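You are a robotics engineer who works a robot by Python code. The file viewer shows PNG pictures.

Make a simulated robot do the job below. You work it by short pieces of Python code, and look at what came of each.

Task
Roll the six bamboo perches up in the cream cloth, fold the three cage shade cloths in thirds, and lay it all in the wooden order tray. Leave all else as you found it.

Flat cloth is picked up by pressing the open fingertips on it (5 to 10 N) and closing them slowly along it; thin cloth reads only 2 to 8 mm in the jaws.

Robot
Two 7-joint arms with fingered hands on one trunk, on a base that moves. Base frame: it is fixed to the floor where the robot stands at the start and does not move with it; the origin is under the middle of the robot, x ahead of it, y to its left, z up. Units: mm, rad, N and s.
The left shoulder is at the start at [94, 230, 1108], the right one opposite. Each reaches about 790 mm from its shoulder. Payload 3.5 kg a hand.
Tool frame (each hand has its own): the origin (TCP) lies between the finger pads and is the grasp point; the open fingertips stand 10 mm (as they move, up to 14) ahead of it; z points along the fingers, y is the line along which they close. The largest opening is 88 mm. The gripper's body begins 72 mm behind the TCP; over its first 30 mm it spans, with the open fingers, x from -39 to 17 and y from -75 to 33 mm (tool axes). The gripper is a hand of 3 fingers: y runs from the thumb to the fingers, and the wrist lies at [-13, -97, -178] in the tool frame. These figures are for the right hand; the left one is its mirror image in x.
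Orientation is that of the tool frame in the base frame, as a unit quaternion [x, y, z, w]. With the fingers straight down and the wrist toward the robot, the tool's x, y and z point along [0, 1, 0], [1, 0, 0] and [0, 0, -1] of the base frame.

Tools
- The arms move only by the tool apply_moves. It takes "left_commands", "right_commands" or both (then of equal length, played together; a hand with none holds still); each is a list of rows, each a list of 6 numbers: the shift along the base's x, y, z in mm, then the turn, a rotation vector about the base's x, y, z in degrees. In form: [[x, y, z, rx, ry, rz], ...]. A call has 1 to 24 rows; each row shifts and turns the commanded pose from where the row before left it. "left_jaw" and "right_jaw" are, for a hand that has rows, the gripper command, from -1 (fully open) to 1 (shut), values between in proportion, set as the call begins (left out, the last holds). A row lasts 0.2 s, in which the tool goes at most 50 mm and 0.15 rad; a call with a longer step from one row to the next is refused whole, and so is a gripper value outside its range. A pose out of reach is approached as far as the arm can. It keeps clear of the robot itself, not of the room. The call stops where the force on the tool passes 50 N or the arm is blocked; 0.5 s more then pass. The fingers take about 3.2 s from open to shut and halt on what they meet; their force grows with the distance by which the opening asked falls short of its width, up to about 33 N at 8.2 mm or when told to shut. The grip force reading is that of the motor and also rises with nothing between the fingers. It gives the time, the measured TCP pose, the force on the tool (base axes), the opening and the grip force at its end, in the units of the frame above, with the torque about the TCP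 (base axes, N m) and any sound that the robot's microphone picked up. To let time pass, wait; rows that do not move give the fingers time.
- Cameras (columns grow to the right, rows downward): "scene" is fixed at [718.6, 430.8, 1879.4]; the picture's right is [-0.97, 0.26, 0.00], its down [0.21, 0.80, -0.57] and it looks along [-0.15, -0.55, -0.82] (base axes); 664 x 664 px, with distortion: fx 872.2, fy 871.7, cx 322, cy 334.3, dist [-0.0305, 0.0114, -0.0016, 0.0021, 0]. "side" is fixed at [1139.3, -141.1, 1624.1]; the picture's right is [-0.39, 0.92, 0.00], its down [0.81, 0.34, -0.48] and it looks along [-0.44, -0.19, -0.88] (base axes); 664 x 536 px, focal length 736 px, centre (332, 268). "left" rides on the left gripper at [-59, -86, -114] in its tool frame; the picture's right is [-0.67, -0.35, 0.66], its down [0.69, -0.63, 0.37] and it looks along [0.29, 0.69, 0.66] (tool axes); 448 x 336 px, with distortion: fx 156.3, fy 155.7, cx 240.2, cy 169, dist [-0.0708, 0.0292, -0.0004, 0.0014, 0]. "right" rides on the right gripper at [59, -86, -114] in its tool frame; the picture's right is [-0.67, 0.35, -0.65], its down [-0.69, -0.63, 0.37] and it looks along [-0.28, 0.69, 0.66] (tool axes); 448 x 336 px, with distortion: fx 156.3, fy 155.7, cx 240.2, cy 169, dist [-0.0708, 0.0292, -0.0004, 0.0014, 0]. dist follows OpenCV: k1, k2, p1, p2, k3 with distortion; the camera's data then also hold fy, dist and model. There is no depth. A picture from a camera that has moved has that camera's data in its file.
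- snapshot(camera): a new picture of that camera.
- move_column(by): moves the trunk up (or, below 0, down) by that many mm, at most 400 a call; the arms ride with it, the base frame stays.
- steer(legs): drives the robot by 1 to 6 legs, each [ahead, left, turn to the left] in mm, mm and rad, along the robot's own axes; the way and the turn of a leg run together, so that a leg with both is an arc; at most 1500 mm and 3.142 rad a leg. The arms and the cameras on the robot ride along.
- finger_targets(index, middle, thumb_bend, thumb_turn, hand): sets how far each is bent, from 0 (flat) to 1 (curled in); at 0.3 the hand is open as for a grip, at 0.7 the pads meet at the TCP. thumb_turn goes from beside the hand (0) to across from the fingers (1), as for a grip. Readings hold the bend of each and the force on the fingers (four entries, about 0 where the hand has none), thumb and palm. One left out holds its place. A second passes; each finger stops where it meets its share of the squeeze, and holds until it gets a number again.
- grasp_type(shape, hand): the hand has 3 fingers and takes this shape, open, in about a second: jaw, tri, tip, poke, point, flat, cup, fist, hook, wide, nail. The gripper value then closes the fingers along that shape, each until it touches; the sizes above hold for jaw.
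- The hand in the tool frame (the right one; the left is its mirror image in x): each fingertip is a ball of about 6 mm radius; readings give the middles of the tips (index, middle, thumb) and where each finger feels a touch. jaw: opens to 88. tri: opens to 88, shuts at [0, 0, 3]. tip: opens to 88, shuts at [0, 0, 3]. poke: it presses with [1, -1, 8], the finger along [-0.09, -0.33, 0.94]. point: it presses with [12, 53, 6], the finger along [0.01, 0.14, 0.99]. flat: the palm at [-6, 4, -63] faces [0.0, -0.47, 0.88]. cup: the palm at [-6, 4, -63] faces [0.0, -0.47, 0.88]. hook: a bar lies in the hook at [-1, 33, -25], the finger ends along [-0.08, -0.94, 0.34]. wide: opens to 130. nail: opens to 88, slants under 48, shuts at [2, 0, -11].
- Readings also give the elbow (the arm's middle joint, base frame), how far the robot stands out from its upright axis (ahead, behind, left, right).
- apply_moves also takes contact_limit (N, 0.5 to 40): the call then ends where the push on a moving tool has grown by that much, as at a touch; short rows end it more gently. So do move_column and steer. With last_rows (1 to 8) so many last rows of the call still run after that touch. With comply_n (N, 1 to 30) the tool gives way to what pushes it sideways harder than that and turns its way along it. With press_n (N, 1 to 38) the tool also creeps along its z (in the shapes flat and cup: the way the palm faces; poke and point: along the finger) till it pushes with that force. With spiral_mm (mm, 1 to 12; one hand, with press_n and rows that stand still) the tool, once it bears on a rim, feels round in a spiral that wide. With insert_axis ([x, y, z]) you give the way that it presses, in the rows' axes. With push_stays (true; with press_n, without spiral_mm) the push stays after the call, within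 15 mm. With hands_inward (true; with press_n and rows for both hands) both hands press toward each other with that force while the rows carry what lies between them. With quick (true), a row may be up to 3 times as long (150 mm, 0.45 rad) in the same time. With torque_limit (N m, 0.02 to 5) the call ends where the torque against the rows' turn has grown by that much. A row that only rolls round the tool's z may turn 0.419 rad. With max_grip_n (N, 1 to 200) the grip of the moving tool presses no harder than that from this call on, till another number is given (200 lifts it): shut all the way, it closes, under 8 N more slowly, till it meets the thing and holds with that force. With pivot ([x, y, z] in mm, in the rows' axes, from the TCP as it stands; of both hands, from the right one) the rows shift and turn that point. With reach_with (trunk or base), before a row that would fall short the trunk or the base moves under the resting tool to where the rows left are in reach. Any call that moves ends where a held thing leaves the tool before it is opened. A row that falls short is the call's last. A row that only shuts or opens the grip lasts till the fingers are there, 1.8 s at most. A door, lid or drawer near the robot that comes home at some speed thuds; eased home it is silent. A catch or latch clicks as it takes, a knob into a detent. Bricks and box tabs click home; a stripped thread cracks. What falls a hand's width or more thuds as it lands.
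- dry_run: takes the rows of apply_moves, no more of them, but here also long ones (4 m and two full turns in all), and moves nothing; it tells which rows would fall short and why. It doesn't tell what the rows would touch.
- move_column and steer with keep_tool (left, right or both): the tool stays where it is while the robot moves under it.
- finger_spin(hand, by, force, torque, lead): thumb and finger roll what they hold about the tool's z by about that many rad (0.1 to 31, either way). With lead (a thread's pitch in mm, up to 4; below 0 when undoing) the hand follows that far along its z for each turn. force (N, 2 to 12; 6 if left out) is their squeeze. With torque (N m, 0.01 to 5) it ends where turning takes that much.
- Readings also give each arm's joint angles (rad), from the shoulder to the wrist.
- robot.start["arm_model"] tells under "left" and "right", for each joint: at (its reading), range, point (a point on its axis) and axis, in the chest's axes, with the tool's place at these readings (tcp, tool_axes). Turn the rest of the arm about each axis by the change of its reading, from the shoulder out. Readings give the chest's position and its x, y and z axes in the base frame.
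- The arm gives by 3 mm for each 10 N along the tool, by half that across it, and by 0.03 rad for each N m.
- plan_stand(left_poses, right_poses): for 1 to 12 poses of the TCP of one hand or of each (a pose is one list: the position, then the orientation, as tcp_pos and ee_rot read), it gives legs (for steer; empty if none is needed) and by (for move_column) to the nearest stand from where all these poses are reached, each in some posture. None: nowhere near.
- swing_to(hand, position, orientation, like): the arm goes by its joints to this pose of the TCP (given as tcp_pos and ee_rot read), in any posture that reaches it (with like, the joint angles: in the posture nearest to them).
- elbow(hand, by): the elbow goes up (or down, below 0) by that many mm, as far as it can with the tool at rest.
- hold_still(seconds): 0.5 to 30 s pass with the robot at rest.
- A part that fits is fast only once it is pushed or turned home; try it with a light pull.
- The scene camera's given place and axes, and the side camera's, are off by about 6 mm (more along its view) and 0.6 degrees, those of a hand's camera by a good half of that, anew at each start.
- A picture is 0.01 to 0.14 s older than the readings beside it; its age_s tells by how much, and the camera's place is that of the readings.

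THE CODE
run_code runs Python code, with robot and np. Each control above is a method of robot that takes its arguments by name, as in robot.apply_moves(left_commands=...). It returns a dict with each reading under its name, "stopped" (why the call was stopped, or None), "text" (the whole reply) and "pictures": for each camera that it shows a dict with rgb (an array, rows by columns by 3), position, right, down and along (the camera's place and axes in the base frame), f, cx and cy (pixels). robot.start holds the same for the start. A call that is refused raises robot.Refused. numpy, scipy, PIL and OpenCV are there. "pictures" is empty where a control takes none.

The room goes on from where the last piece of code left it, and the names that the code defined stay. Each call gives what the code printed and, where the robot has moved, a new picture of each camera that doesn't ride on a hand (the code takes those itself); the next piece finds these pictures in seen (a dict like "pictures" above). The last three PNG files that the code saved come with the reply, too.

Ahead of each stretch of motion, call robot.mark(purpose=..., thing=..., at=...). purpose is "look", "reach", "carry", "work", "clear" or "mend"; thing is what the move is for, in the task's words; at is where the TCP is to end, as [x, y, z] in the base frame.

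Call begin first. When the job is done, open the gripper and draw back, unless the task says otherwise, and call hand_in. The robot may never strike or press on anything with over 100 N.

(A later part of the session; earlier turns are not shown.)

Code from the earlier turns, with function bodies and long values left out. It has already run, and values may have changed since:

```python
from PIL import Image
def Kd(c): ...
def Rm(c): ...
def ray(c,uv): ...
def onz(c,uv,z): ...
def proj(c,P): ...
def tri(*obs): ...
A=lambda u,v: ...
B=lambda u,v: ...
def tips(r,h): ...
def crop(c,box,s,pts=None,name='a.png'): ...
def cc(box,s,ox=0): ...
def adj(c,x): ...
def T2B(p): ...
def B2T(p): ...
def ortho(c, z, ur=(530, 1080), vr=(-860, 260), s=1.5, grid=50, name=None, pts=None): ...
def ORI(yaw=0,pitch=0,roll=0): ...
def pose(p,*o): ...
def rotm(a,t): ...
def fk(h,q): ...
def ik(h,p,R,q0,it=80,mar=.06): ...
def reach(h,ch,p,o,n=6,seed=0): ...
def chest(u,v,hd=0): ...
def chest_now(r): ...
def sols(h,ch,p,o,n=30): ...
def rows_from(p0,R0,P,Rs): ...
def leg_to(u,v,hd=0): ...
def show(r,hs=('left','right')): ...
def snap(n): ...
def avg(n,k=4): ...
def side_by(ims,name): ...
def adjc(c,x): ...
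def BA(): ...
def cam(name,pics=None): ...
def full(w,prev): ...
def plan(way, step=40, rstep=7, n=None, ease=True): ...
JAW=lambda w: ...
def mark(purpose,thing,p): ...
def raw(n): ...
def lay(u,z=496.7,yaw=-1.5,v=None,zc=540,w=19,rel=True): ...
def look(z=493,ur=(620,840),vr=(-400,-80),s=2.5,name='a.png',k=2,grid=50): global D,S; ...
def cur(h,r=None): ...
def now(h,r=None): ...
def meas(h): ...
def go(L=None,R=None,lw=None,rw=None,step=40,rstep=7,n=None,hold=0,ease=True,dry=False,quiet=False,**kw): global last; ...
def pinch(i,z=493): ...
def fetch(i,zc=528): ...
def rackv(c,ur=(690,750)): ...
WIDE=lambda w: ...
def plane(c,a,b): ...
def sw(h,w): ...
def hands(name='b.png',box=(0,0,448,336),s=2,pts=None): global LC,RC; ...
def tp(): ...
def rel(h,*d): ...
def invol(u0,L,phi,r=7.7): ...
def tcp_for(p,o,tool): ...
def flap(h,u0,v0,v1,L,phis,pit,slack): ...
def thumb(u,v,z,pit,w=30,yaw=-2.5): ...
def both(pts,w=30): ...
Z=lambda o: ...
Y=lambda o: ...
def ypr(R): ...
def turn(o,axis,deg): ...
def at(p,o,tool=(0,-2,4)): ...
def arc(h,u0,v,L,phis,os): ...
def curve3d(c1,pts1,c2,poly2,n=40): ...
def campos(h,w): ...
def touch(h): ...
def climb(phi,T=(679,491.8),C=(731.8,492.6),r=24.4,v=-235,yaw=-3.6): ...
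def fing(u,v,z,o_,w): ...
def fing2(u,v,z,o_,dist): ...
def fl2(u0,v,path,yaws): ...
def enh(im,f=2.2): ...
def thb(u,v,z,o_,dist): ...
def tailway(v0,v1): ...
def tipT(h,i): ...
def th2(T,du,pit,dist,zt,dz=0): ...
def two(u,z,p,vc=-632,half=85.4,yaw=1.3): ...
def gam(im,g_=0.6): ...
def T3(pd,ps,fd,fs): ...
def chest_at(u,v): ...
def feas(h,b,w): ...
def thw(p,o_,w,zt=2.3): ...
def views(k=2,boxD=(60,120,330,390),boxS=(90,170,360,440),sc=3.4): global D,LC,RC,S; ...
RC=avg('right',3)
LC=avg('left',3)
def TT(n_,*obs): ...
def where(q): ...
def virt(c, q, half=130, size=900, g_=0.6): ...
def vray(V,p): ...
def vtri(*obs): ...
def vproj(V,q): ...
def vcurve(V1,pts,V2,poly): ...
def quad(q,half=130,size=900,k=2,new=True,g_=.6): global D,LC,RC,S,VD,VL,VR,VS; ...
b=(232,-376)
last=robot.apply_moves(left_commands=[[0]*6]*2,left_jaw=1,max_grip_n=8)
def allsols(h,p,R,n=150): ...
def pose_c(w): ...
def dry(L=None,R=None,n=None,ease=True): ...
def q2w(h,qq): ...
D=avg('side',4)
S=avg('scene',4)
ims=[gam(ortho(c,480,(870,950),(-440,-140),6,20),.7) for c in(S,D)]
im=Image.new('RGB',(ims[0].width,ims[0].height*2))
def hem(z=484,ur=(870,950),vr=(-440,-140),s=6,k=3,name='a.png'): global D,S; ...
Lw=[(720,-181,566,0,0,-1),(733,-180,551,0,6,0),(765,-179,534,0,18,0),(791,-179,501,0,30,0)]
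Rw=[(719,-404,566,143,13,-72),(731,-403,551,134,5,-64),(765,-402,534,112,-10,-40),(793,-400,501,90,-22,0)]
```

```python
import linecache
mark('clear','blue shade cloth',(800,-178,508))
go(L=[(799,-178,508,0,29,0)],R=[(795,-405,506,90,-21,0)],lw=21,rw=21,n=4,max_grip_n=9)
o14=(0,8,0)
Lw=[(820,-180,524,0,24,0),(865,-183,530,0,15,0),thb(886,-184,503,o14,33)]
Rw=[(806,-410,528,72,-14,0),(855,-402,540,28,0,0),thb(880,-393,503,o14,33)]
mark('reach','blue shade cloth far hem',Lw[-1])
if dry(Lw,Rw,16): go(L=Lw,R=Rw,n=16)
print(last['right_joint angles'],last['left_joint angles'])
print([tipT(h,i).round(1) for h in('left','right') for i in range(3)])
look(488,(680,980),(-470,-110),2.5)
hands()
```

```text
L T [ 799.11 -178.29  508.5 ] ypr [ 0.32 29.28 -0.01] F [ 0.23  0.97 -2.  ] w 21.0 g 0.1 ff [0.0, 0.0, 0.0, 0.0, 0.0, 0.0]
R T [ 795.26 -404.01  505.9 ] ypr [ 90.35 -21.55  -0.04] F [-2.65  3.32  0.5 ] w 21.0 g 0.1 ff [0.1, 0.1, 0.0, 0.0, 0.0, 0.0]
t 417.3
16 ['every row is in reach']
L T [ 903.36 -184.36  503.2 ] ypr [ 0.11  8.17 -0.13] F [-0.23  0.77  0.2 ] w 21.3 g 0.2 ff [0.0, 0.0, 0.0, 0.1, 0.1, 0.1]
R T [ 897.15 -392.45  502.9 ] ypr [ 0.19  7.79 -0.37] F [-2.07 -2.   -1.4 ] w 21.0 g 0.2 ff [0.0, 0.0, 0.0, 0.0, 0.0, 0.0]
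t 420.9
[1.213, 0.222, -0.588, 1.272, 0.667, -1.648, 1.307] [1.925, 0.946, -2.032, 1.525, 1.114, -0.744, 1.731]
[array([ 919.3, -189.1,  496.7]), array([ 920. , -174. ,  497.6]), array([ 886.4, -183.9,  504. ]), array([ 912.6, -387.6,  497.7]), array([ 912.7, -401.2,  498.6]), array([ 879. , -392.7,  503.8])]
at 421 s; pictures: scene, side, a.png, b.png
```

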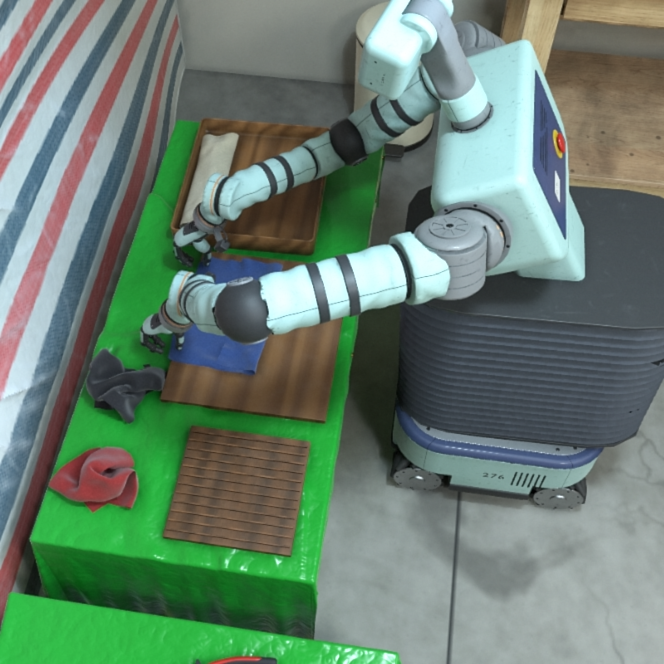

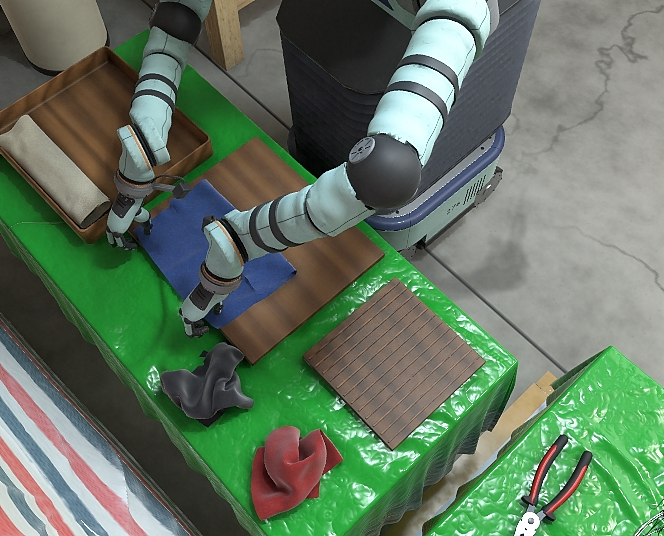

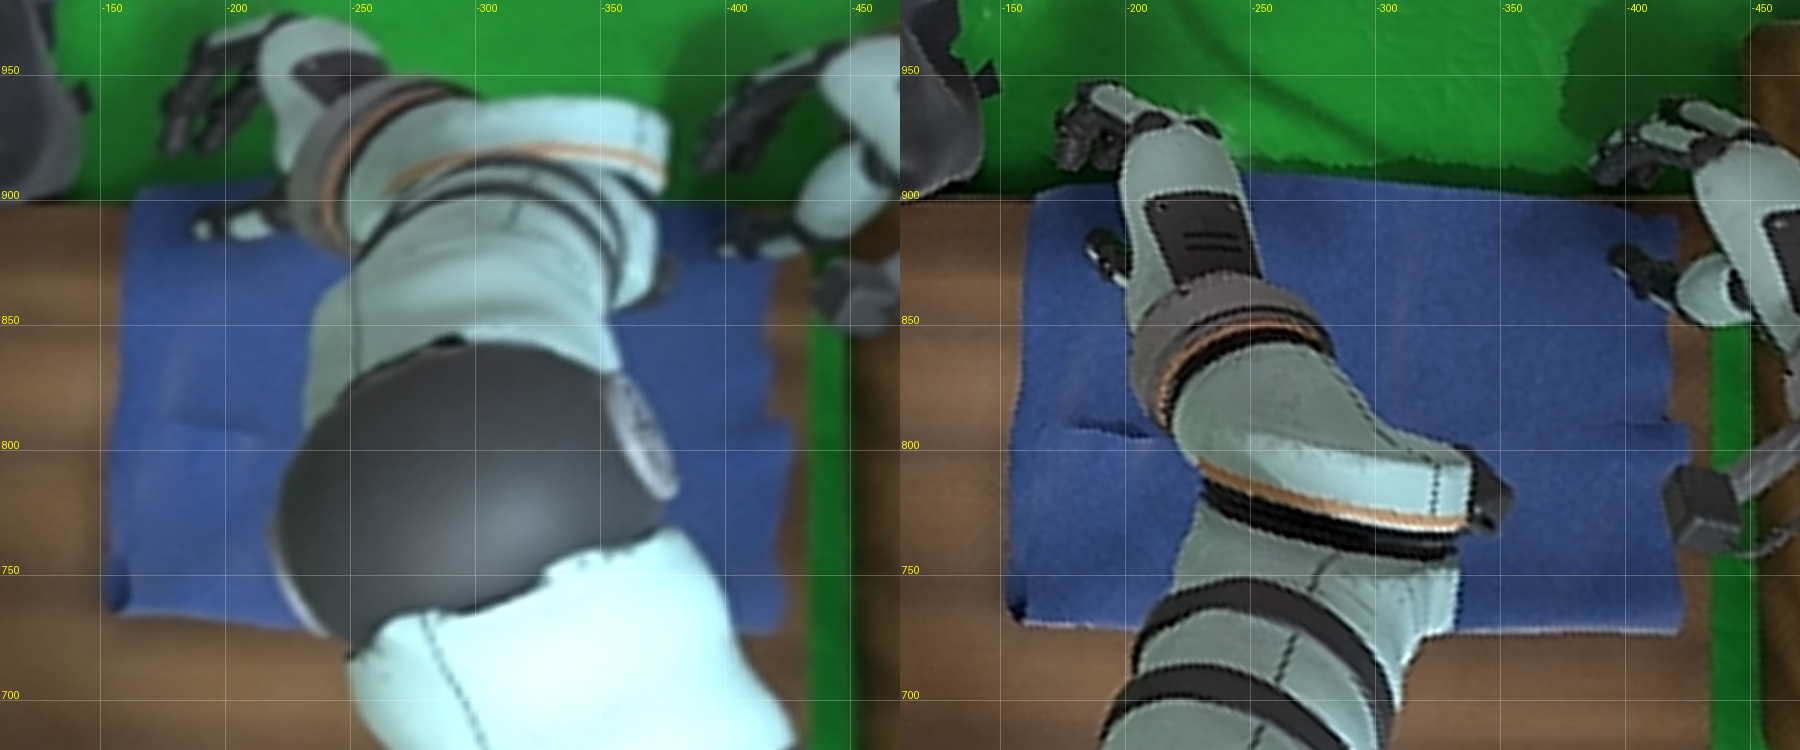

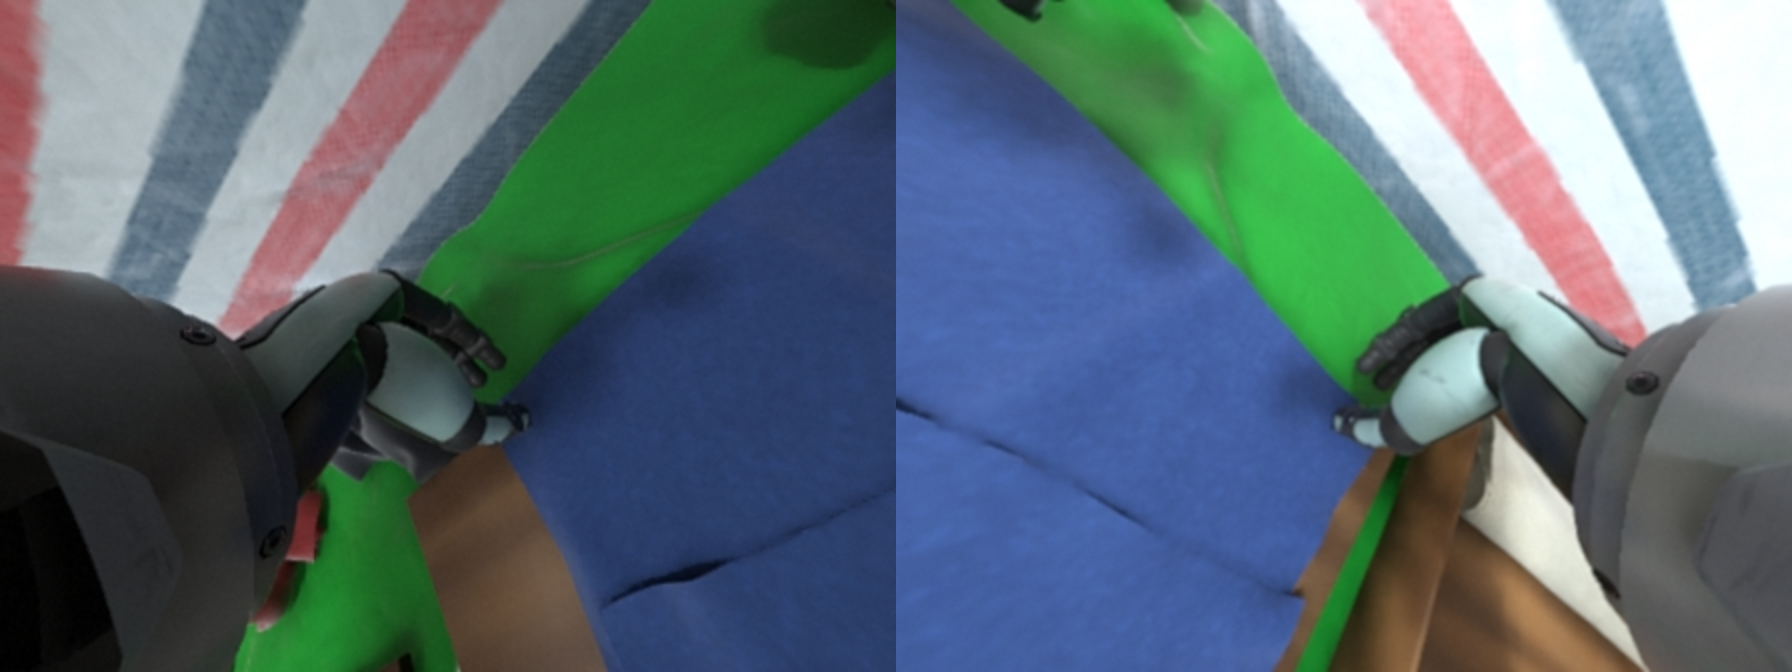

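```python
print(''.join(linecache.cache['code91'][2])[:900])
def ths(u,v,z,p,dist,zt=1.6,yaw=0): return (*tcp_for((u,v,z),(yaw,p,0),(0,-dist/2,zt)),yaw,p,0)
mark('reach','blue shade cloth far hem',(897,-184,488))
go(L=[ths(886.5,-184,493,9,33.5),ths(887,-184,490.6,10,33.5),ths(887,-184,490.6,11,33.5)],R=[ths(880.5,-393.5,493,9,33.5),ths(881,-393.5,490.4,10,33.5),ths(887.5,-393.5,490.4,11,33.5)],n=6)
print([tipT(h,i).round(1) for h in('left','right') for i in range(3)])
go(L=[ths(887,-184,490.6,16,27),ths(887,-184,490.6,21,21)],R=[ths(887.5,-393.5,490.4,16,27),ths(887.5,-393.5,490.4,21,20.5)],lw=8,rw=8,n=3,hold=1,max_grip_n=9)
print([tipT(h,i).round(1) for h in('left','right') for i in range(3)])
def two_zoom(pl,pr,half=35,k=2):
    global D,S,LC,RC
    D=avg('side',k);S=avg('scene',k);LC=avg('left',k);RC=avg('right',k)
    side_by([virt(c,p,half,450,.6)['im'] for p in(pl,pr) for c in(D,S)],'a.png');side_by([virt(c,p,half,700,.6)['im'] for c,p in((LC,pl),(RC,pr))],'b.png')
two_zoom((898,-184,488),(898,-393,488))
```

```text
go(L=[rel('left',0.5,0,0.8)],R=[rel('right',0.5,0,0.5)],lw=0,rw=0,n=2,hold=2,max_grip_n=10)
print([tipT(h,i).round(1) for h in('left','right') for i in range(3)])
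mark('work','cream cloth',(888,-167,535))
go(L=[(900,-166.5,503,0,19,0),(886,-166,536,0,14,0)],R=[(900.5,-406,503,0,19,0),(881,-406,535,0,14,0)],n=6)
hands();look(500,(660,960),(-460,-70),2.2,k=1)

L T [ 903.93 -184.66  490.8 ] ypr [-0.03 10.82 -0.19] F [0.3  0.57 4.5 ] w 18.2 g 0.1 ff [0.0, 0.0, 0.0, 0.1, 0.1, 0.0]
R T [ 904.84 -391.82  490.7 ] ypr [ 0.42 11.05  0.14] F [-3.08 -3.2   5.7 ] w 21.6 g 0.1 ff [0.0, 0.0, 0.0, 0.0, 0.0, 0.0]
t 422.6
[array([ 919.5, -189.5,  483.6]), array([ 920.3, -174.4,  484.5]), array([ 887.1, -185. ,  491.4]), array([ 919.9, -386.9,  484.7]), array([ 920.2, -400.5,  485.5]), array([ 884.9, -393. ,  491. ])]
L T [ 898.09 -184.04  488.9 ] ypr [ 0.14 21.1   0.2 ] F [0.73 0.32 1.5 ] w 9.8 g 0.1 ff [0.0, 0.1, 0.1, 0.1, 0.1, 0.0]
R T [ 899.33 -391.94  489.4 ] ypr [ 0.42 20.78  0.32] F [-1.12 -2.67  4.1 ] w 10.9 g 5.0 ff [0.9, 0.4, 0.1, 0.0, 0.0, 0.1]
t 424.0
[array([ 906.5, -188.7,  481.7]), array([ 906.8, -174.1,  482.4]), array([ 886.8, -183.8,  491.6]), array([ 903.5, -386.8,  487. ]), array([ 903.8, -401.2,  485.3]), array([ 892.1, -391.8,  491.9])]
at 424 s; pictures: scene, side, a.png, b.png
```

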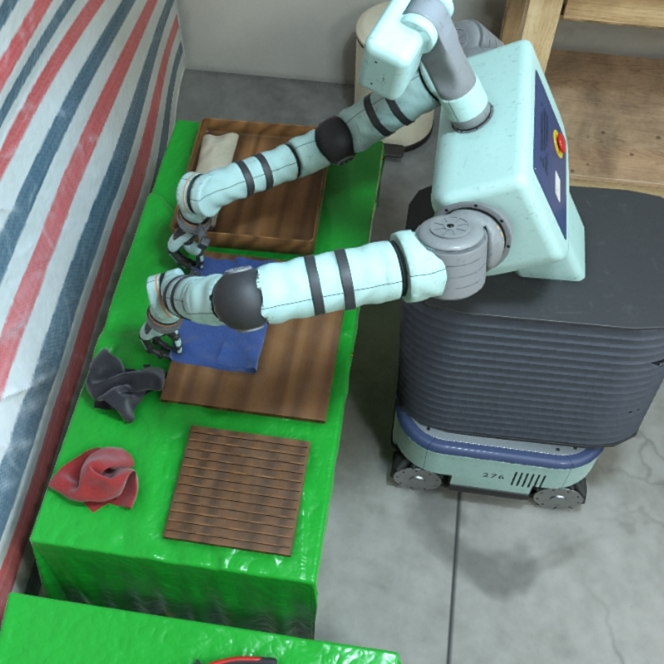

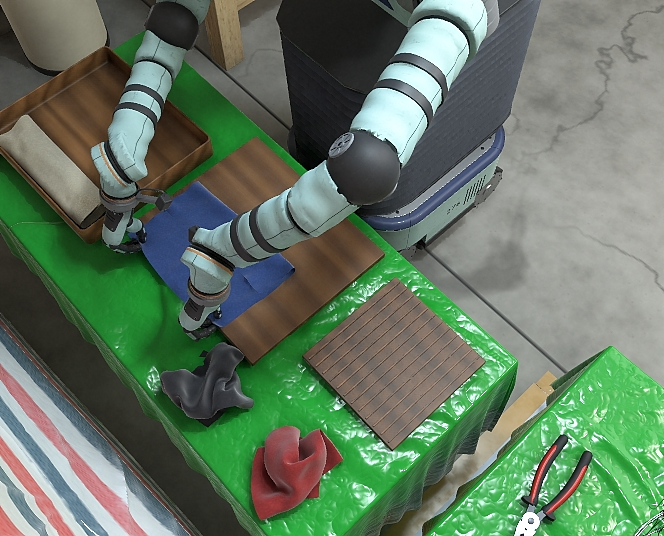

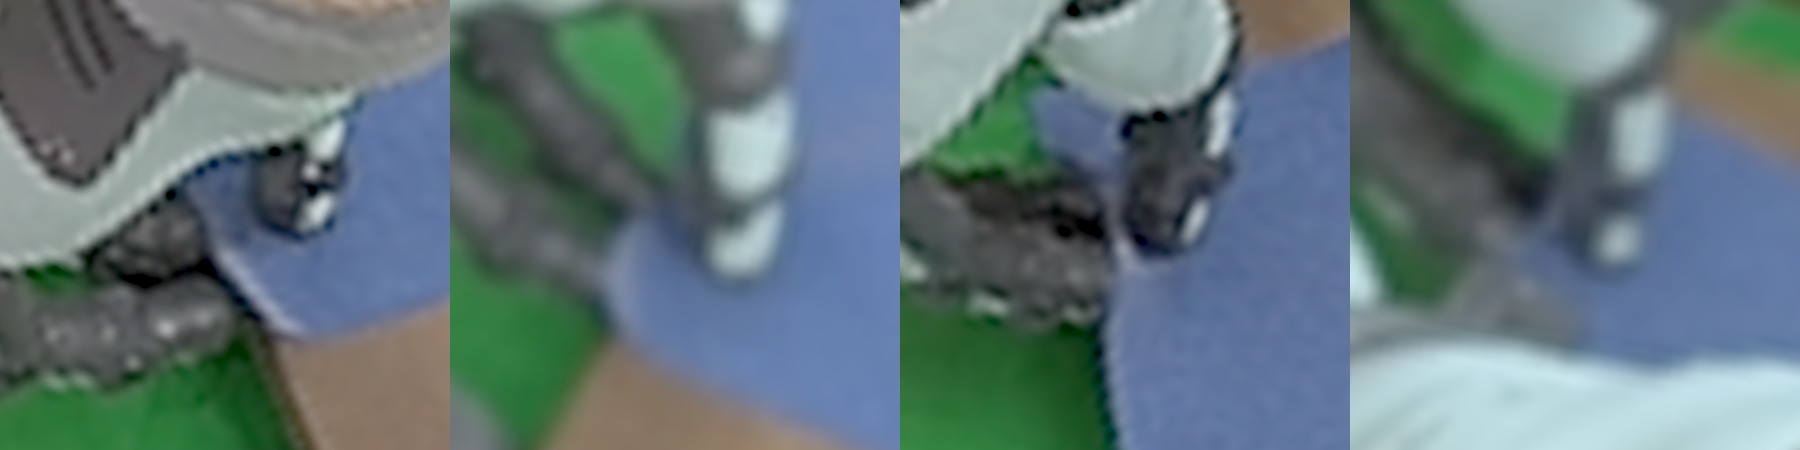

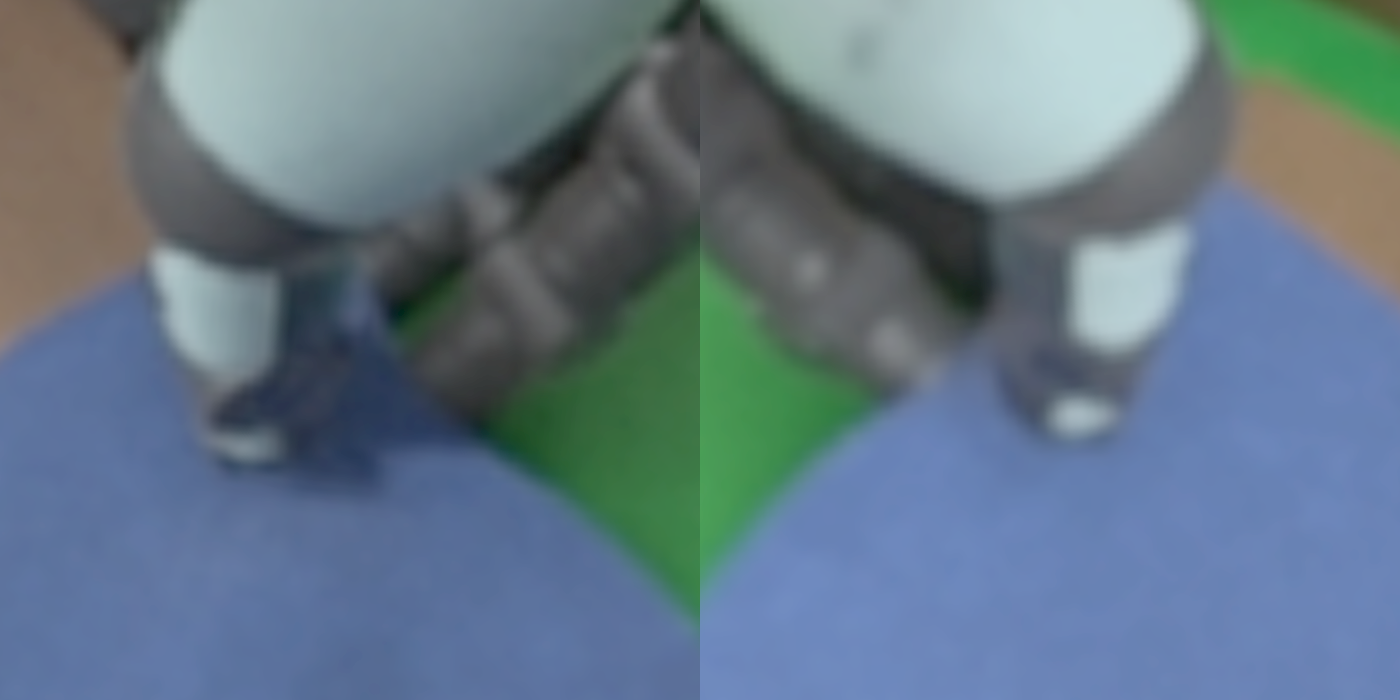

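```python
go(L=[rel('left',0.5,0,0.8)],R=[rel('right',0,0,0.8)],lw=0,rw=0,n=2,hold=2,max_grip_n=9)
print([tipT(h,i).round(1) for h in('left','right') for i in range(3)])
Lw=[(903,-184,501,0,19,0),(915,-184,516,0,16,0)];Rw=[(903,-393,501,0,19,0),(915,-393,516,0,16,0)]
mark('work','blue shade cloth second fold',(965,-184,525))
go(L=Lw,R=Rw,n=5)
two_zoom(meas('left')[:3],meas('right')[:3])
for p in(0,5,10):print(p,feas('right',b,(968,-393,525,0,p,0)),sw('right',(968,-393,525,0,p,0)),feas('left',b,(968,-184,525,0,p,0)))
```

```text
L T [ 899.39 -184.02  490.9 ] ypr [ 0.15 20.94  0.23] F [ 1.77 -0.32  3.1 ] w 0.0 g 4.8 ff [1.2, 1.8, 0.0, 0.0, 0.0, 0.1]
R T [ 899.81 -392.05  490.  ] ypr [ 0.41 20.69  0.25] F [ 0.84 -1.92  3.7 ] w 5.0 g 4.8 ff [1.0, 1.0, 0.1, 0.0, 0.1, 0.0]
t 425.9
[array([ 903.5, -189.3,  485.6]), array([ 903.3, -174.4,  484.2]), array([ 894.2, -183. ,  490.4]), array([ 903. , -387.2,  485. ]), array([ 903.1, -401.4,  486.5]), array([ 893.2, -392. ,  491.4])]
L T [ 915.44 -183.78  516.5 ] ypr [-0.02 16.23  0.18] F [-0.6  -0.37 -0.3 ] w 0.0 g 9.2 ff [0.0, 0.1, 0.0, 0.1, 0.0, 0.0]
R T [ 916.15 -392.22  515.5 ] ypr [ 0.28 15.95  0.03] F [-1.51 -1.53 -0.9 ] w 2.5 g 9.0 ff [0.1, 0.1, 0.0, 0.0, 0.1, 0.0]
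t 427.5
0 (np.float64(0.84), [1.65, 0.44, -1.29, 1.03, 0.97, -1.18, 1.54]) (array([ 871., -406.,  703.]), 541) (np.float64(1.18), [1.38, 0.86, -1.05, 1.34, 0.96, -1.11, 1.29])
5 (np.float64(0.82), [1.76, 0.42, -1.47, 0.94, 1.21, -1.11, 1.48]) (array([ 887., -406.,  711.]), 552) (np.float64(1.23), [1.56, 0.89, -1.31, 1.26, 1.17, -1.02, 1.28])
10 (np.float64(0.78), [1.84, 0.38, -1.62, 0.82, 1.48, -1.04, 1.35]) (array([ 903., -406.,  717.]), 564) (np.float64(1.14), [1.63, 0.86, -1.39, 1.18, 1.35, -1.03, 1.19])
at 428 s; pictures: scene, side, a.png, b.png
```

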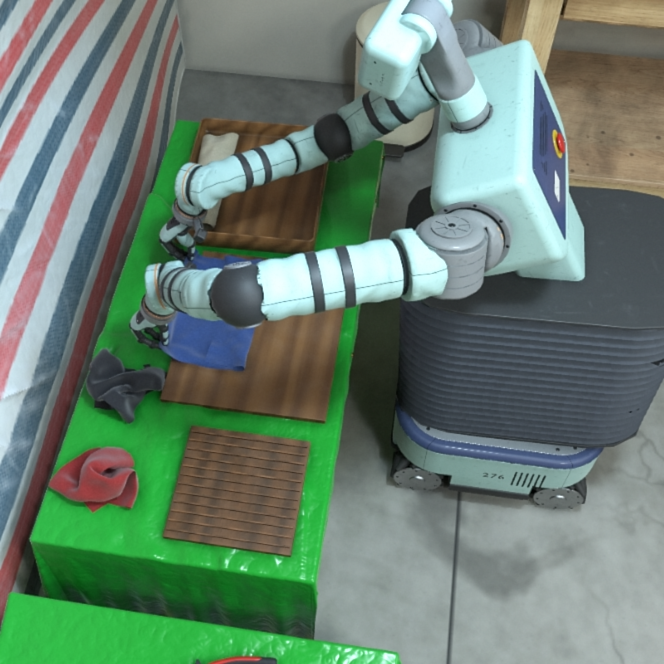

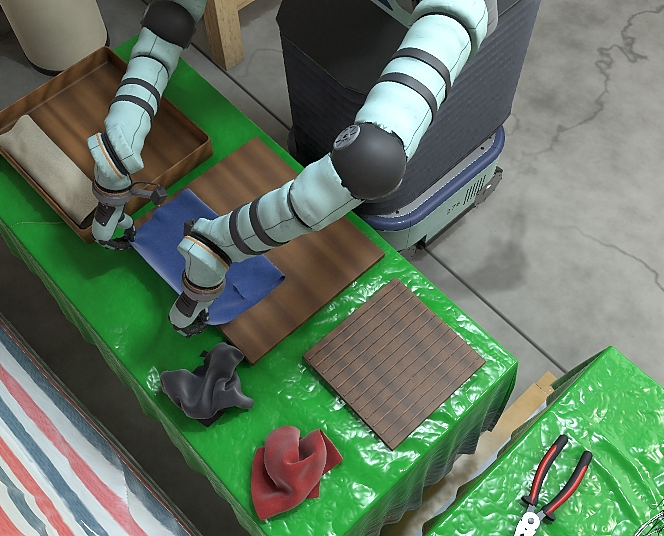

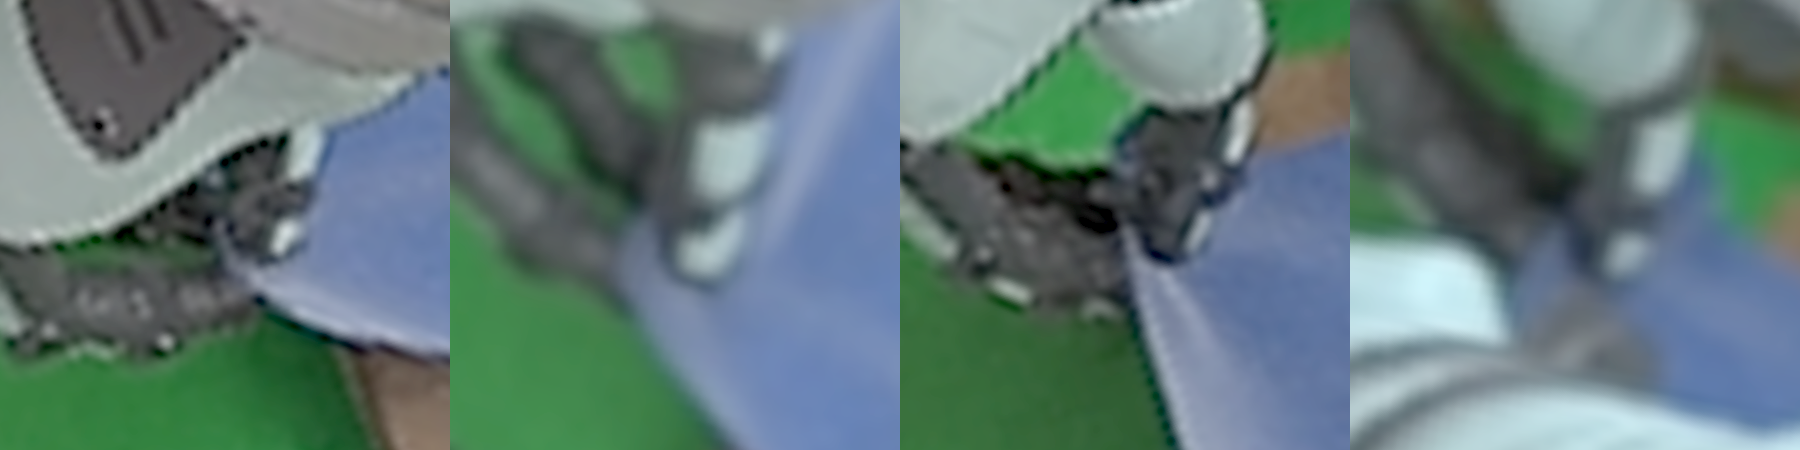

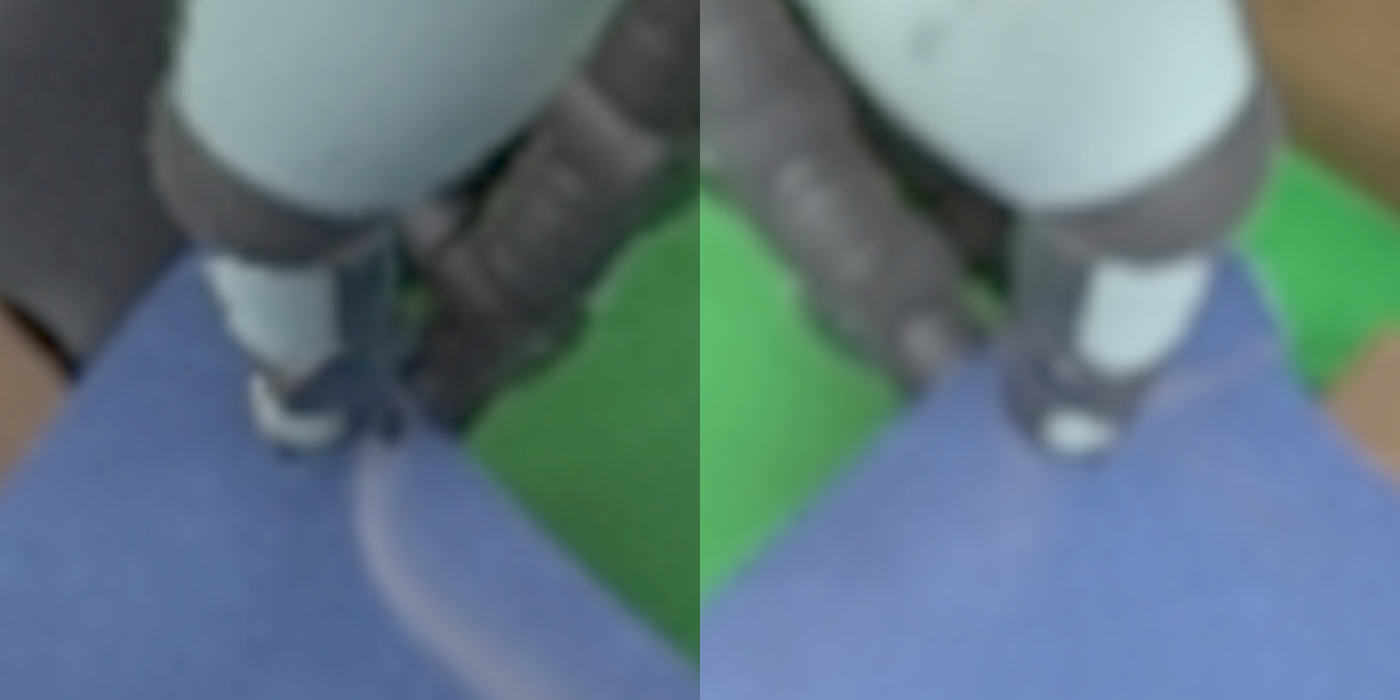

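```python
def look4(z=488,ur=(720,960),vr=(-450,-130),s=2.8,k=2,grid=20):
    global D,S,LC,RC
    D=avg('side',k);S=avg('scene',k);LC=avg('left',k);RC=avg('right',k)
    side_by([gam(ortho(c,z,ur,vr,s,grid),.7) for c in(S,D)],'a.png');side_by([gam(ortho(c,z,ur,vr,s,grid),.7) for c in(LC,RC)],'b.png')
look4()
```

```text
at 428 s; pictures: a.png, b.png
```

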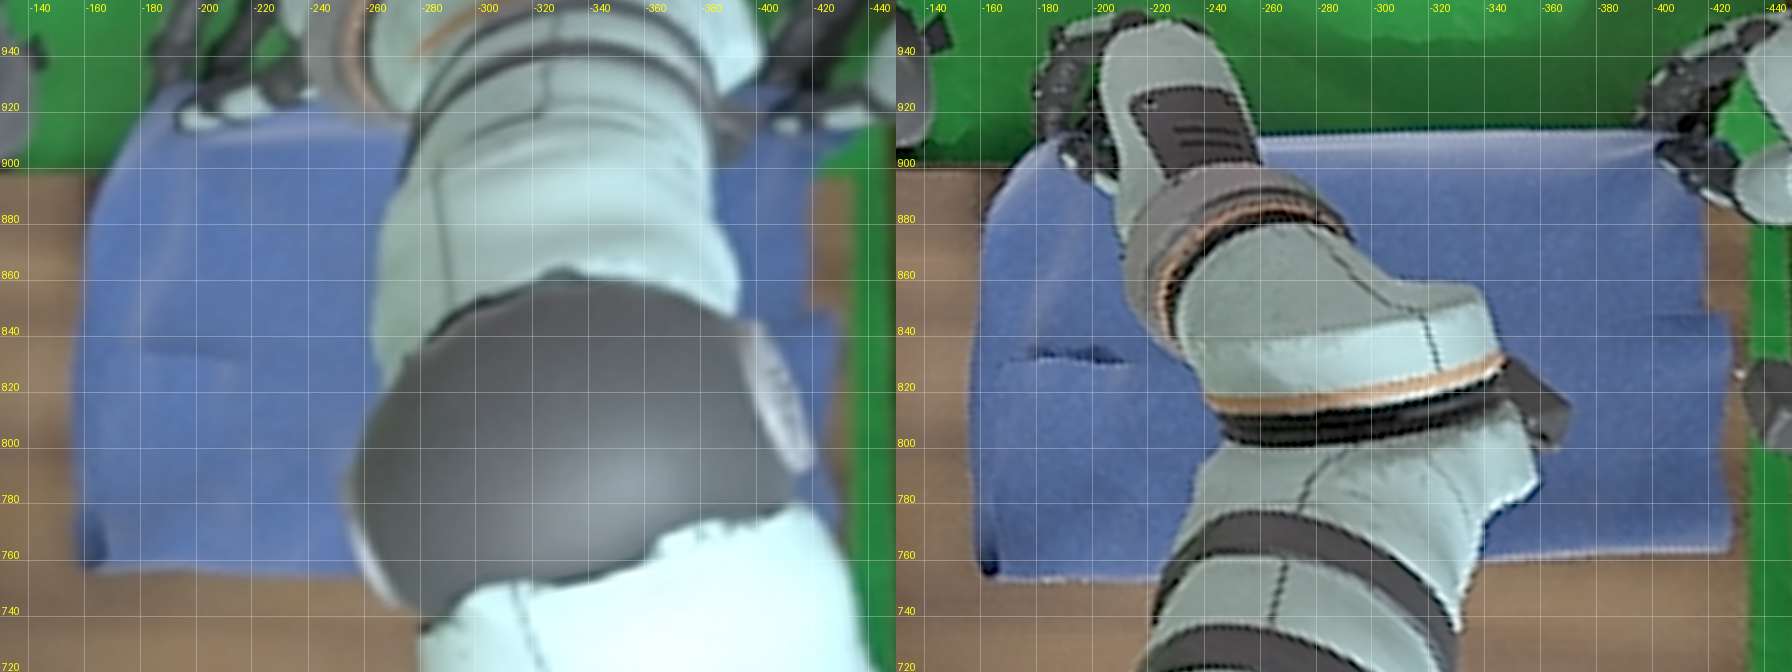

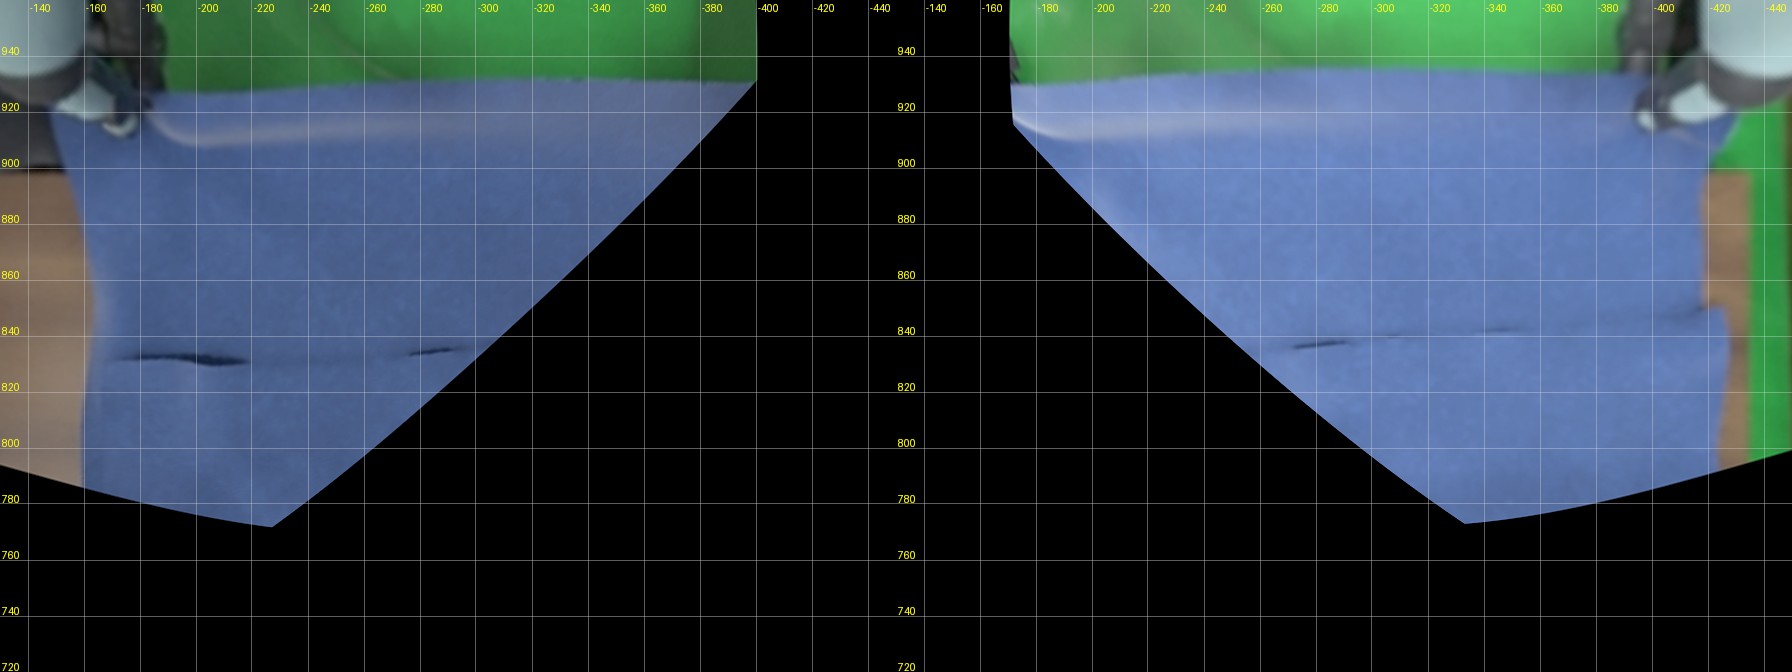

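```python
mark('work','blue shade cloth second fold',(841,-184,503))
Lw=[(977,-184,525,0,8,0)];Rw=[(965,-393,525,0,8,0)]
go(L=Lw,R=Rw,n=8)
look4(ur=(760,1000))
```

```text
L T [ 976.5  -184.16  525.2 ] ypr [-0.05  7.66 -0.2 ] F [-0.05  0.85 -0.5 ] w 0.0 g 8.9 ff [0.0, 0.0, 0.1, 0.1, 0.0, 0.0]
R T [ 965.27 -391.5   524.  ] ypr [0.29 7.73 0.14] F [-2.71 -3.04  0.  ] w 2.5 g 9.2 ff [0.0, 0.0, 0.1, 0.0, 0.1, 0.1]
t 430.4
at 430 s; pictures: scene, side, a.png, b.png
```

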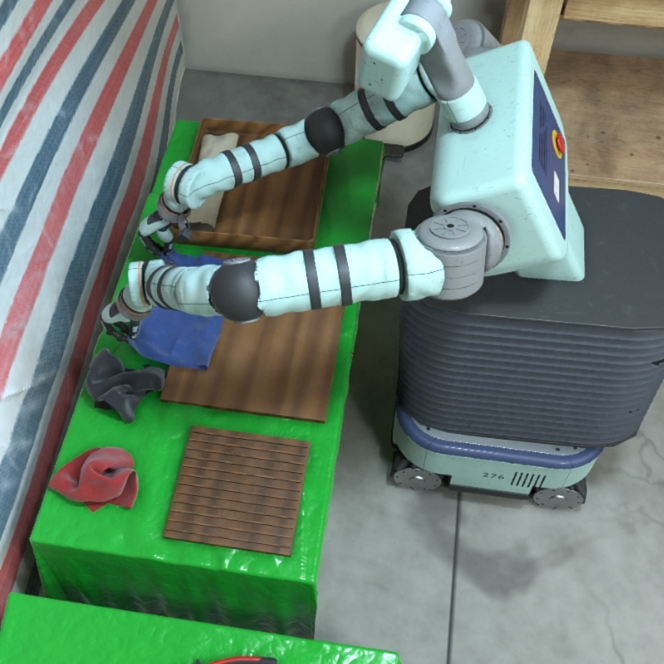

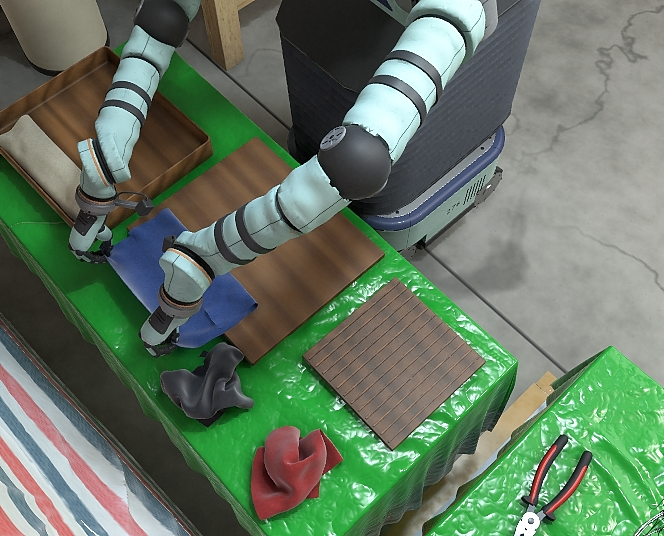

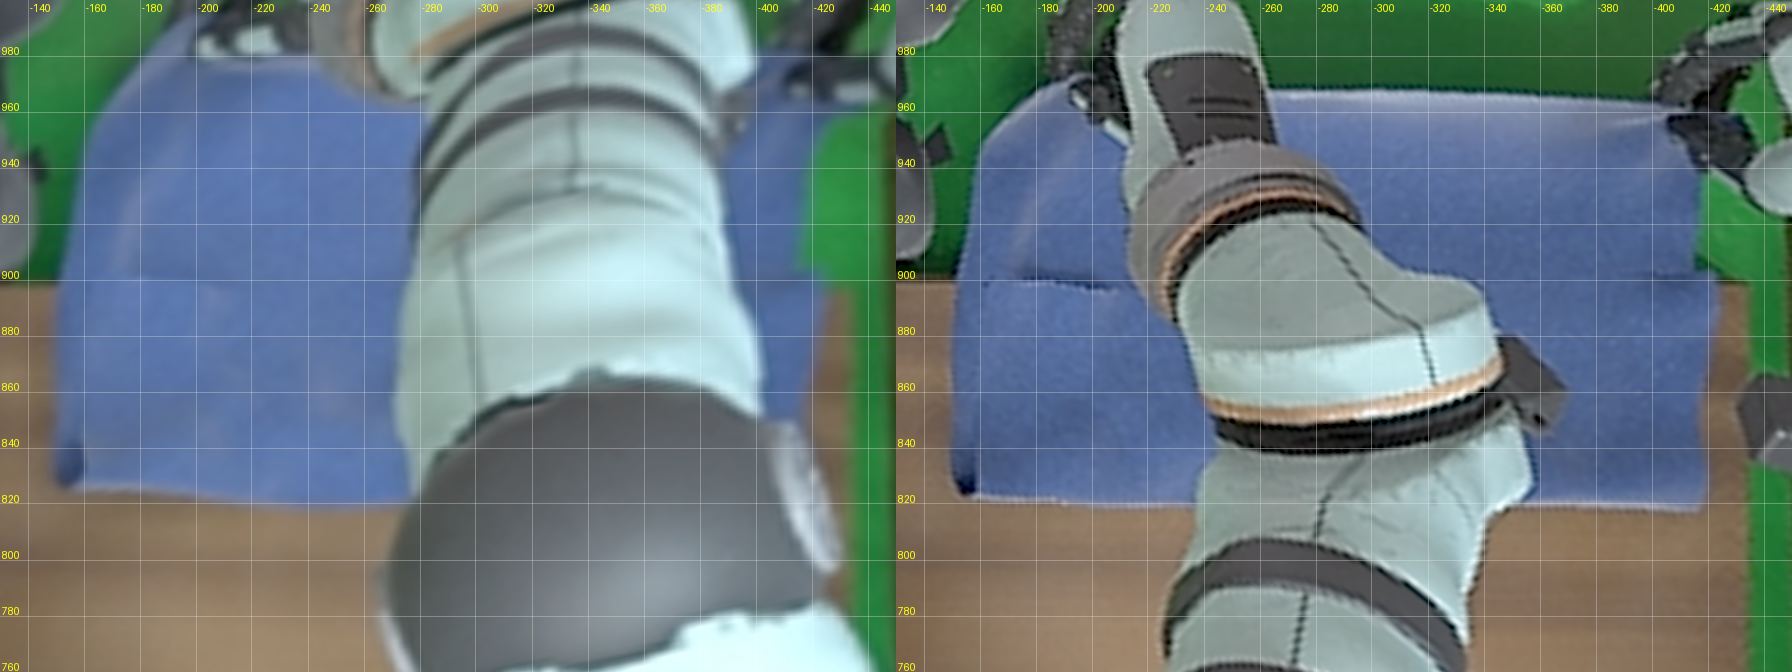

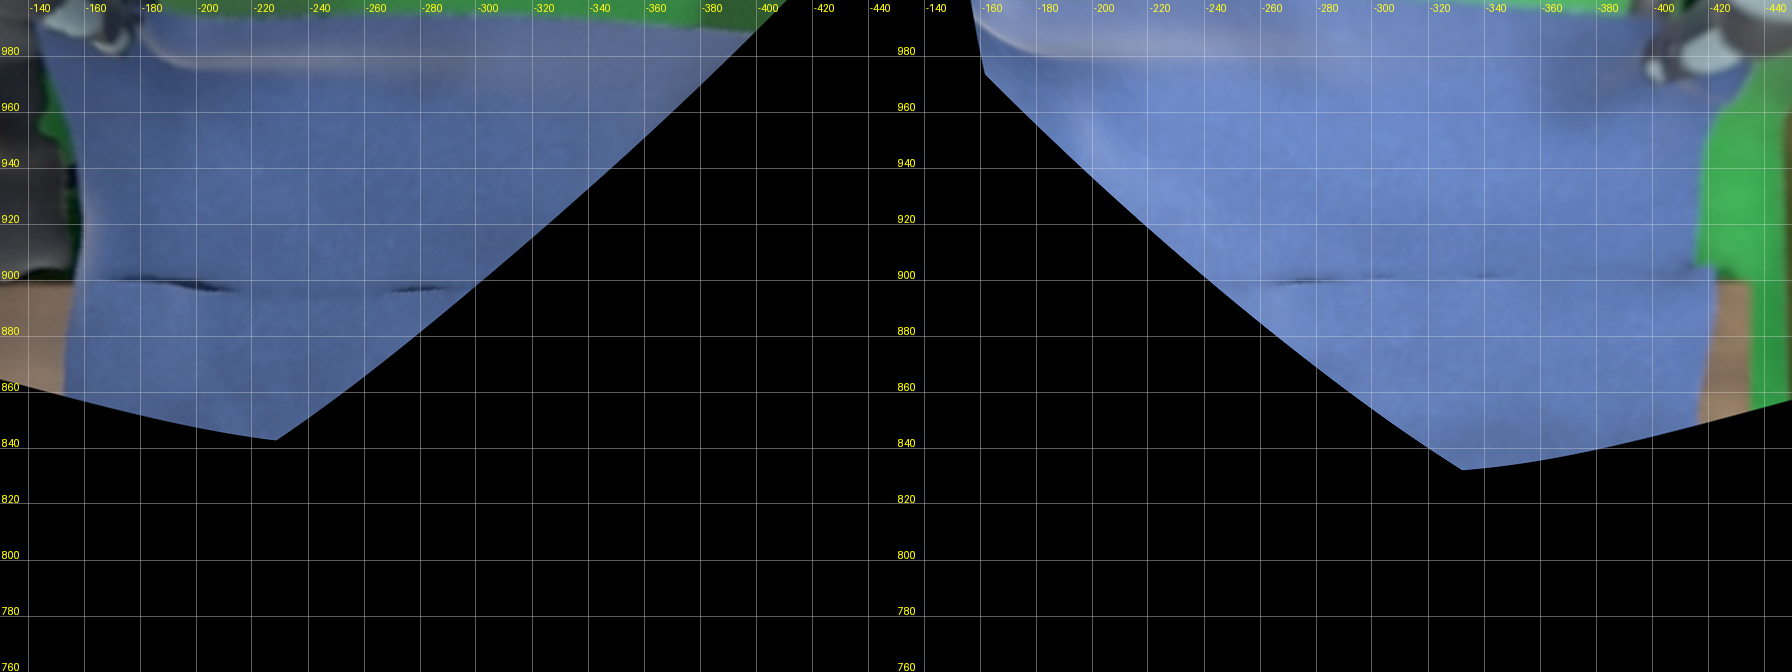

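```python
Lw=[(950,-183,549,0,3,0),(908,-181,562,0,-5,0),(868,-179,542,0,-17,0),(843,-178,505,0,-28,0)]
Rw=[(945,-392,546,0,3,0),(908,-390,557,0,-5,0),(872,-388,540,0,-17,0),(847,-387,505,0,-28,0)]
mark('work','blue shade cloth second fold',Lw[-1])
if dry(Lw,Rw,16): go(L=Lw,R=Rw,n=16)
look4(z=491,ur=(740,980))
```

```text
16 ['every row is in reach']
L T [ 841.87 -177.5   505.2 ] ypr [  0.31 -28.1   -0.06] F [ 0.29 -0.42 -1.1 ] w 0.0 g 8.7 ff [0.1, 0.0, 0.1, 0.1, 0.0, 0.0]
R T [ 846.69 -386.34  504.9 ] ypr [  0.04 -27.73   0.1 ] F [-1.   -1.96  0.8 ] w 2.5 g 8.3 ff [0.0, 0.1, 0.0, 0.0, 0.0, 0.1]
t 434.3
at 434 s; pictures: scene, side, a.png, b.png
```

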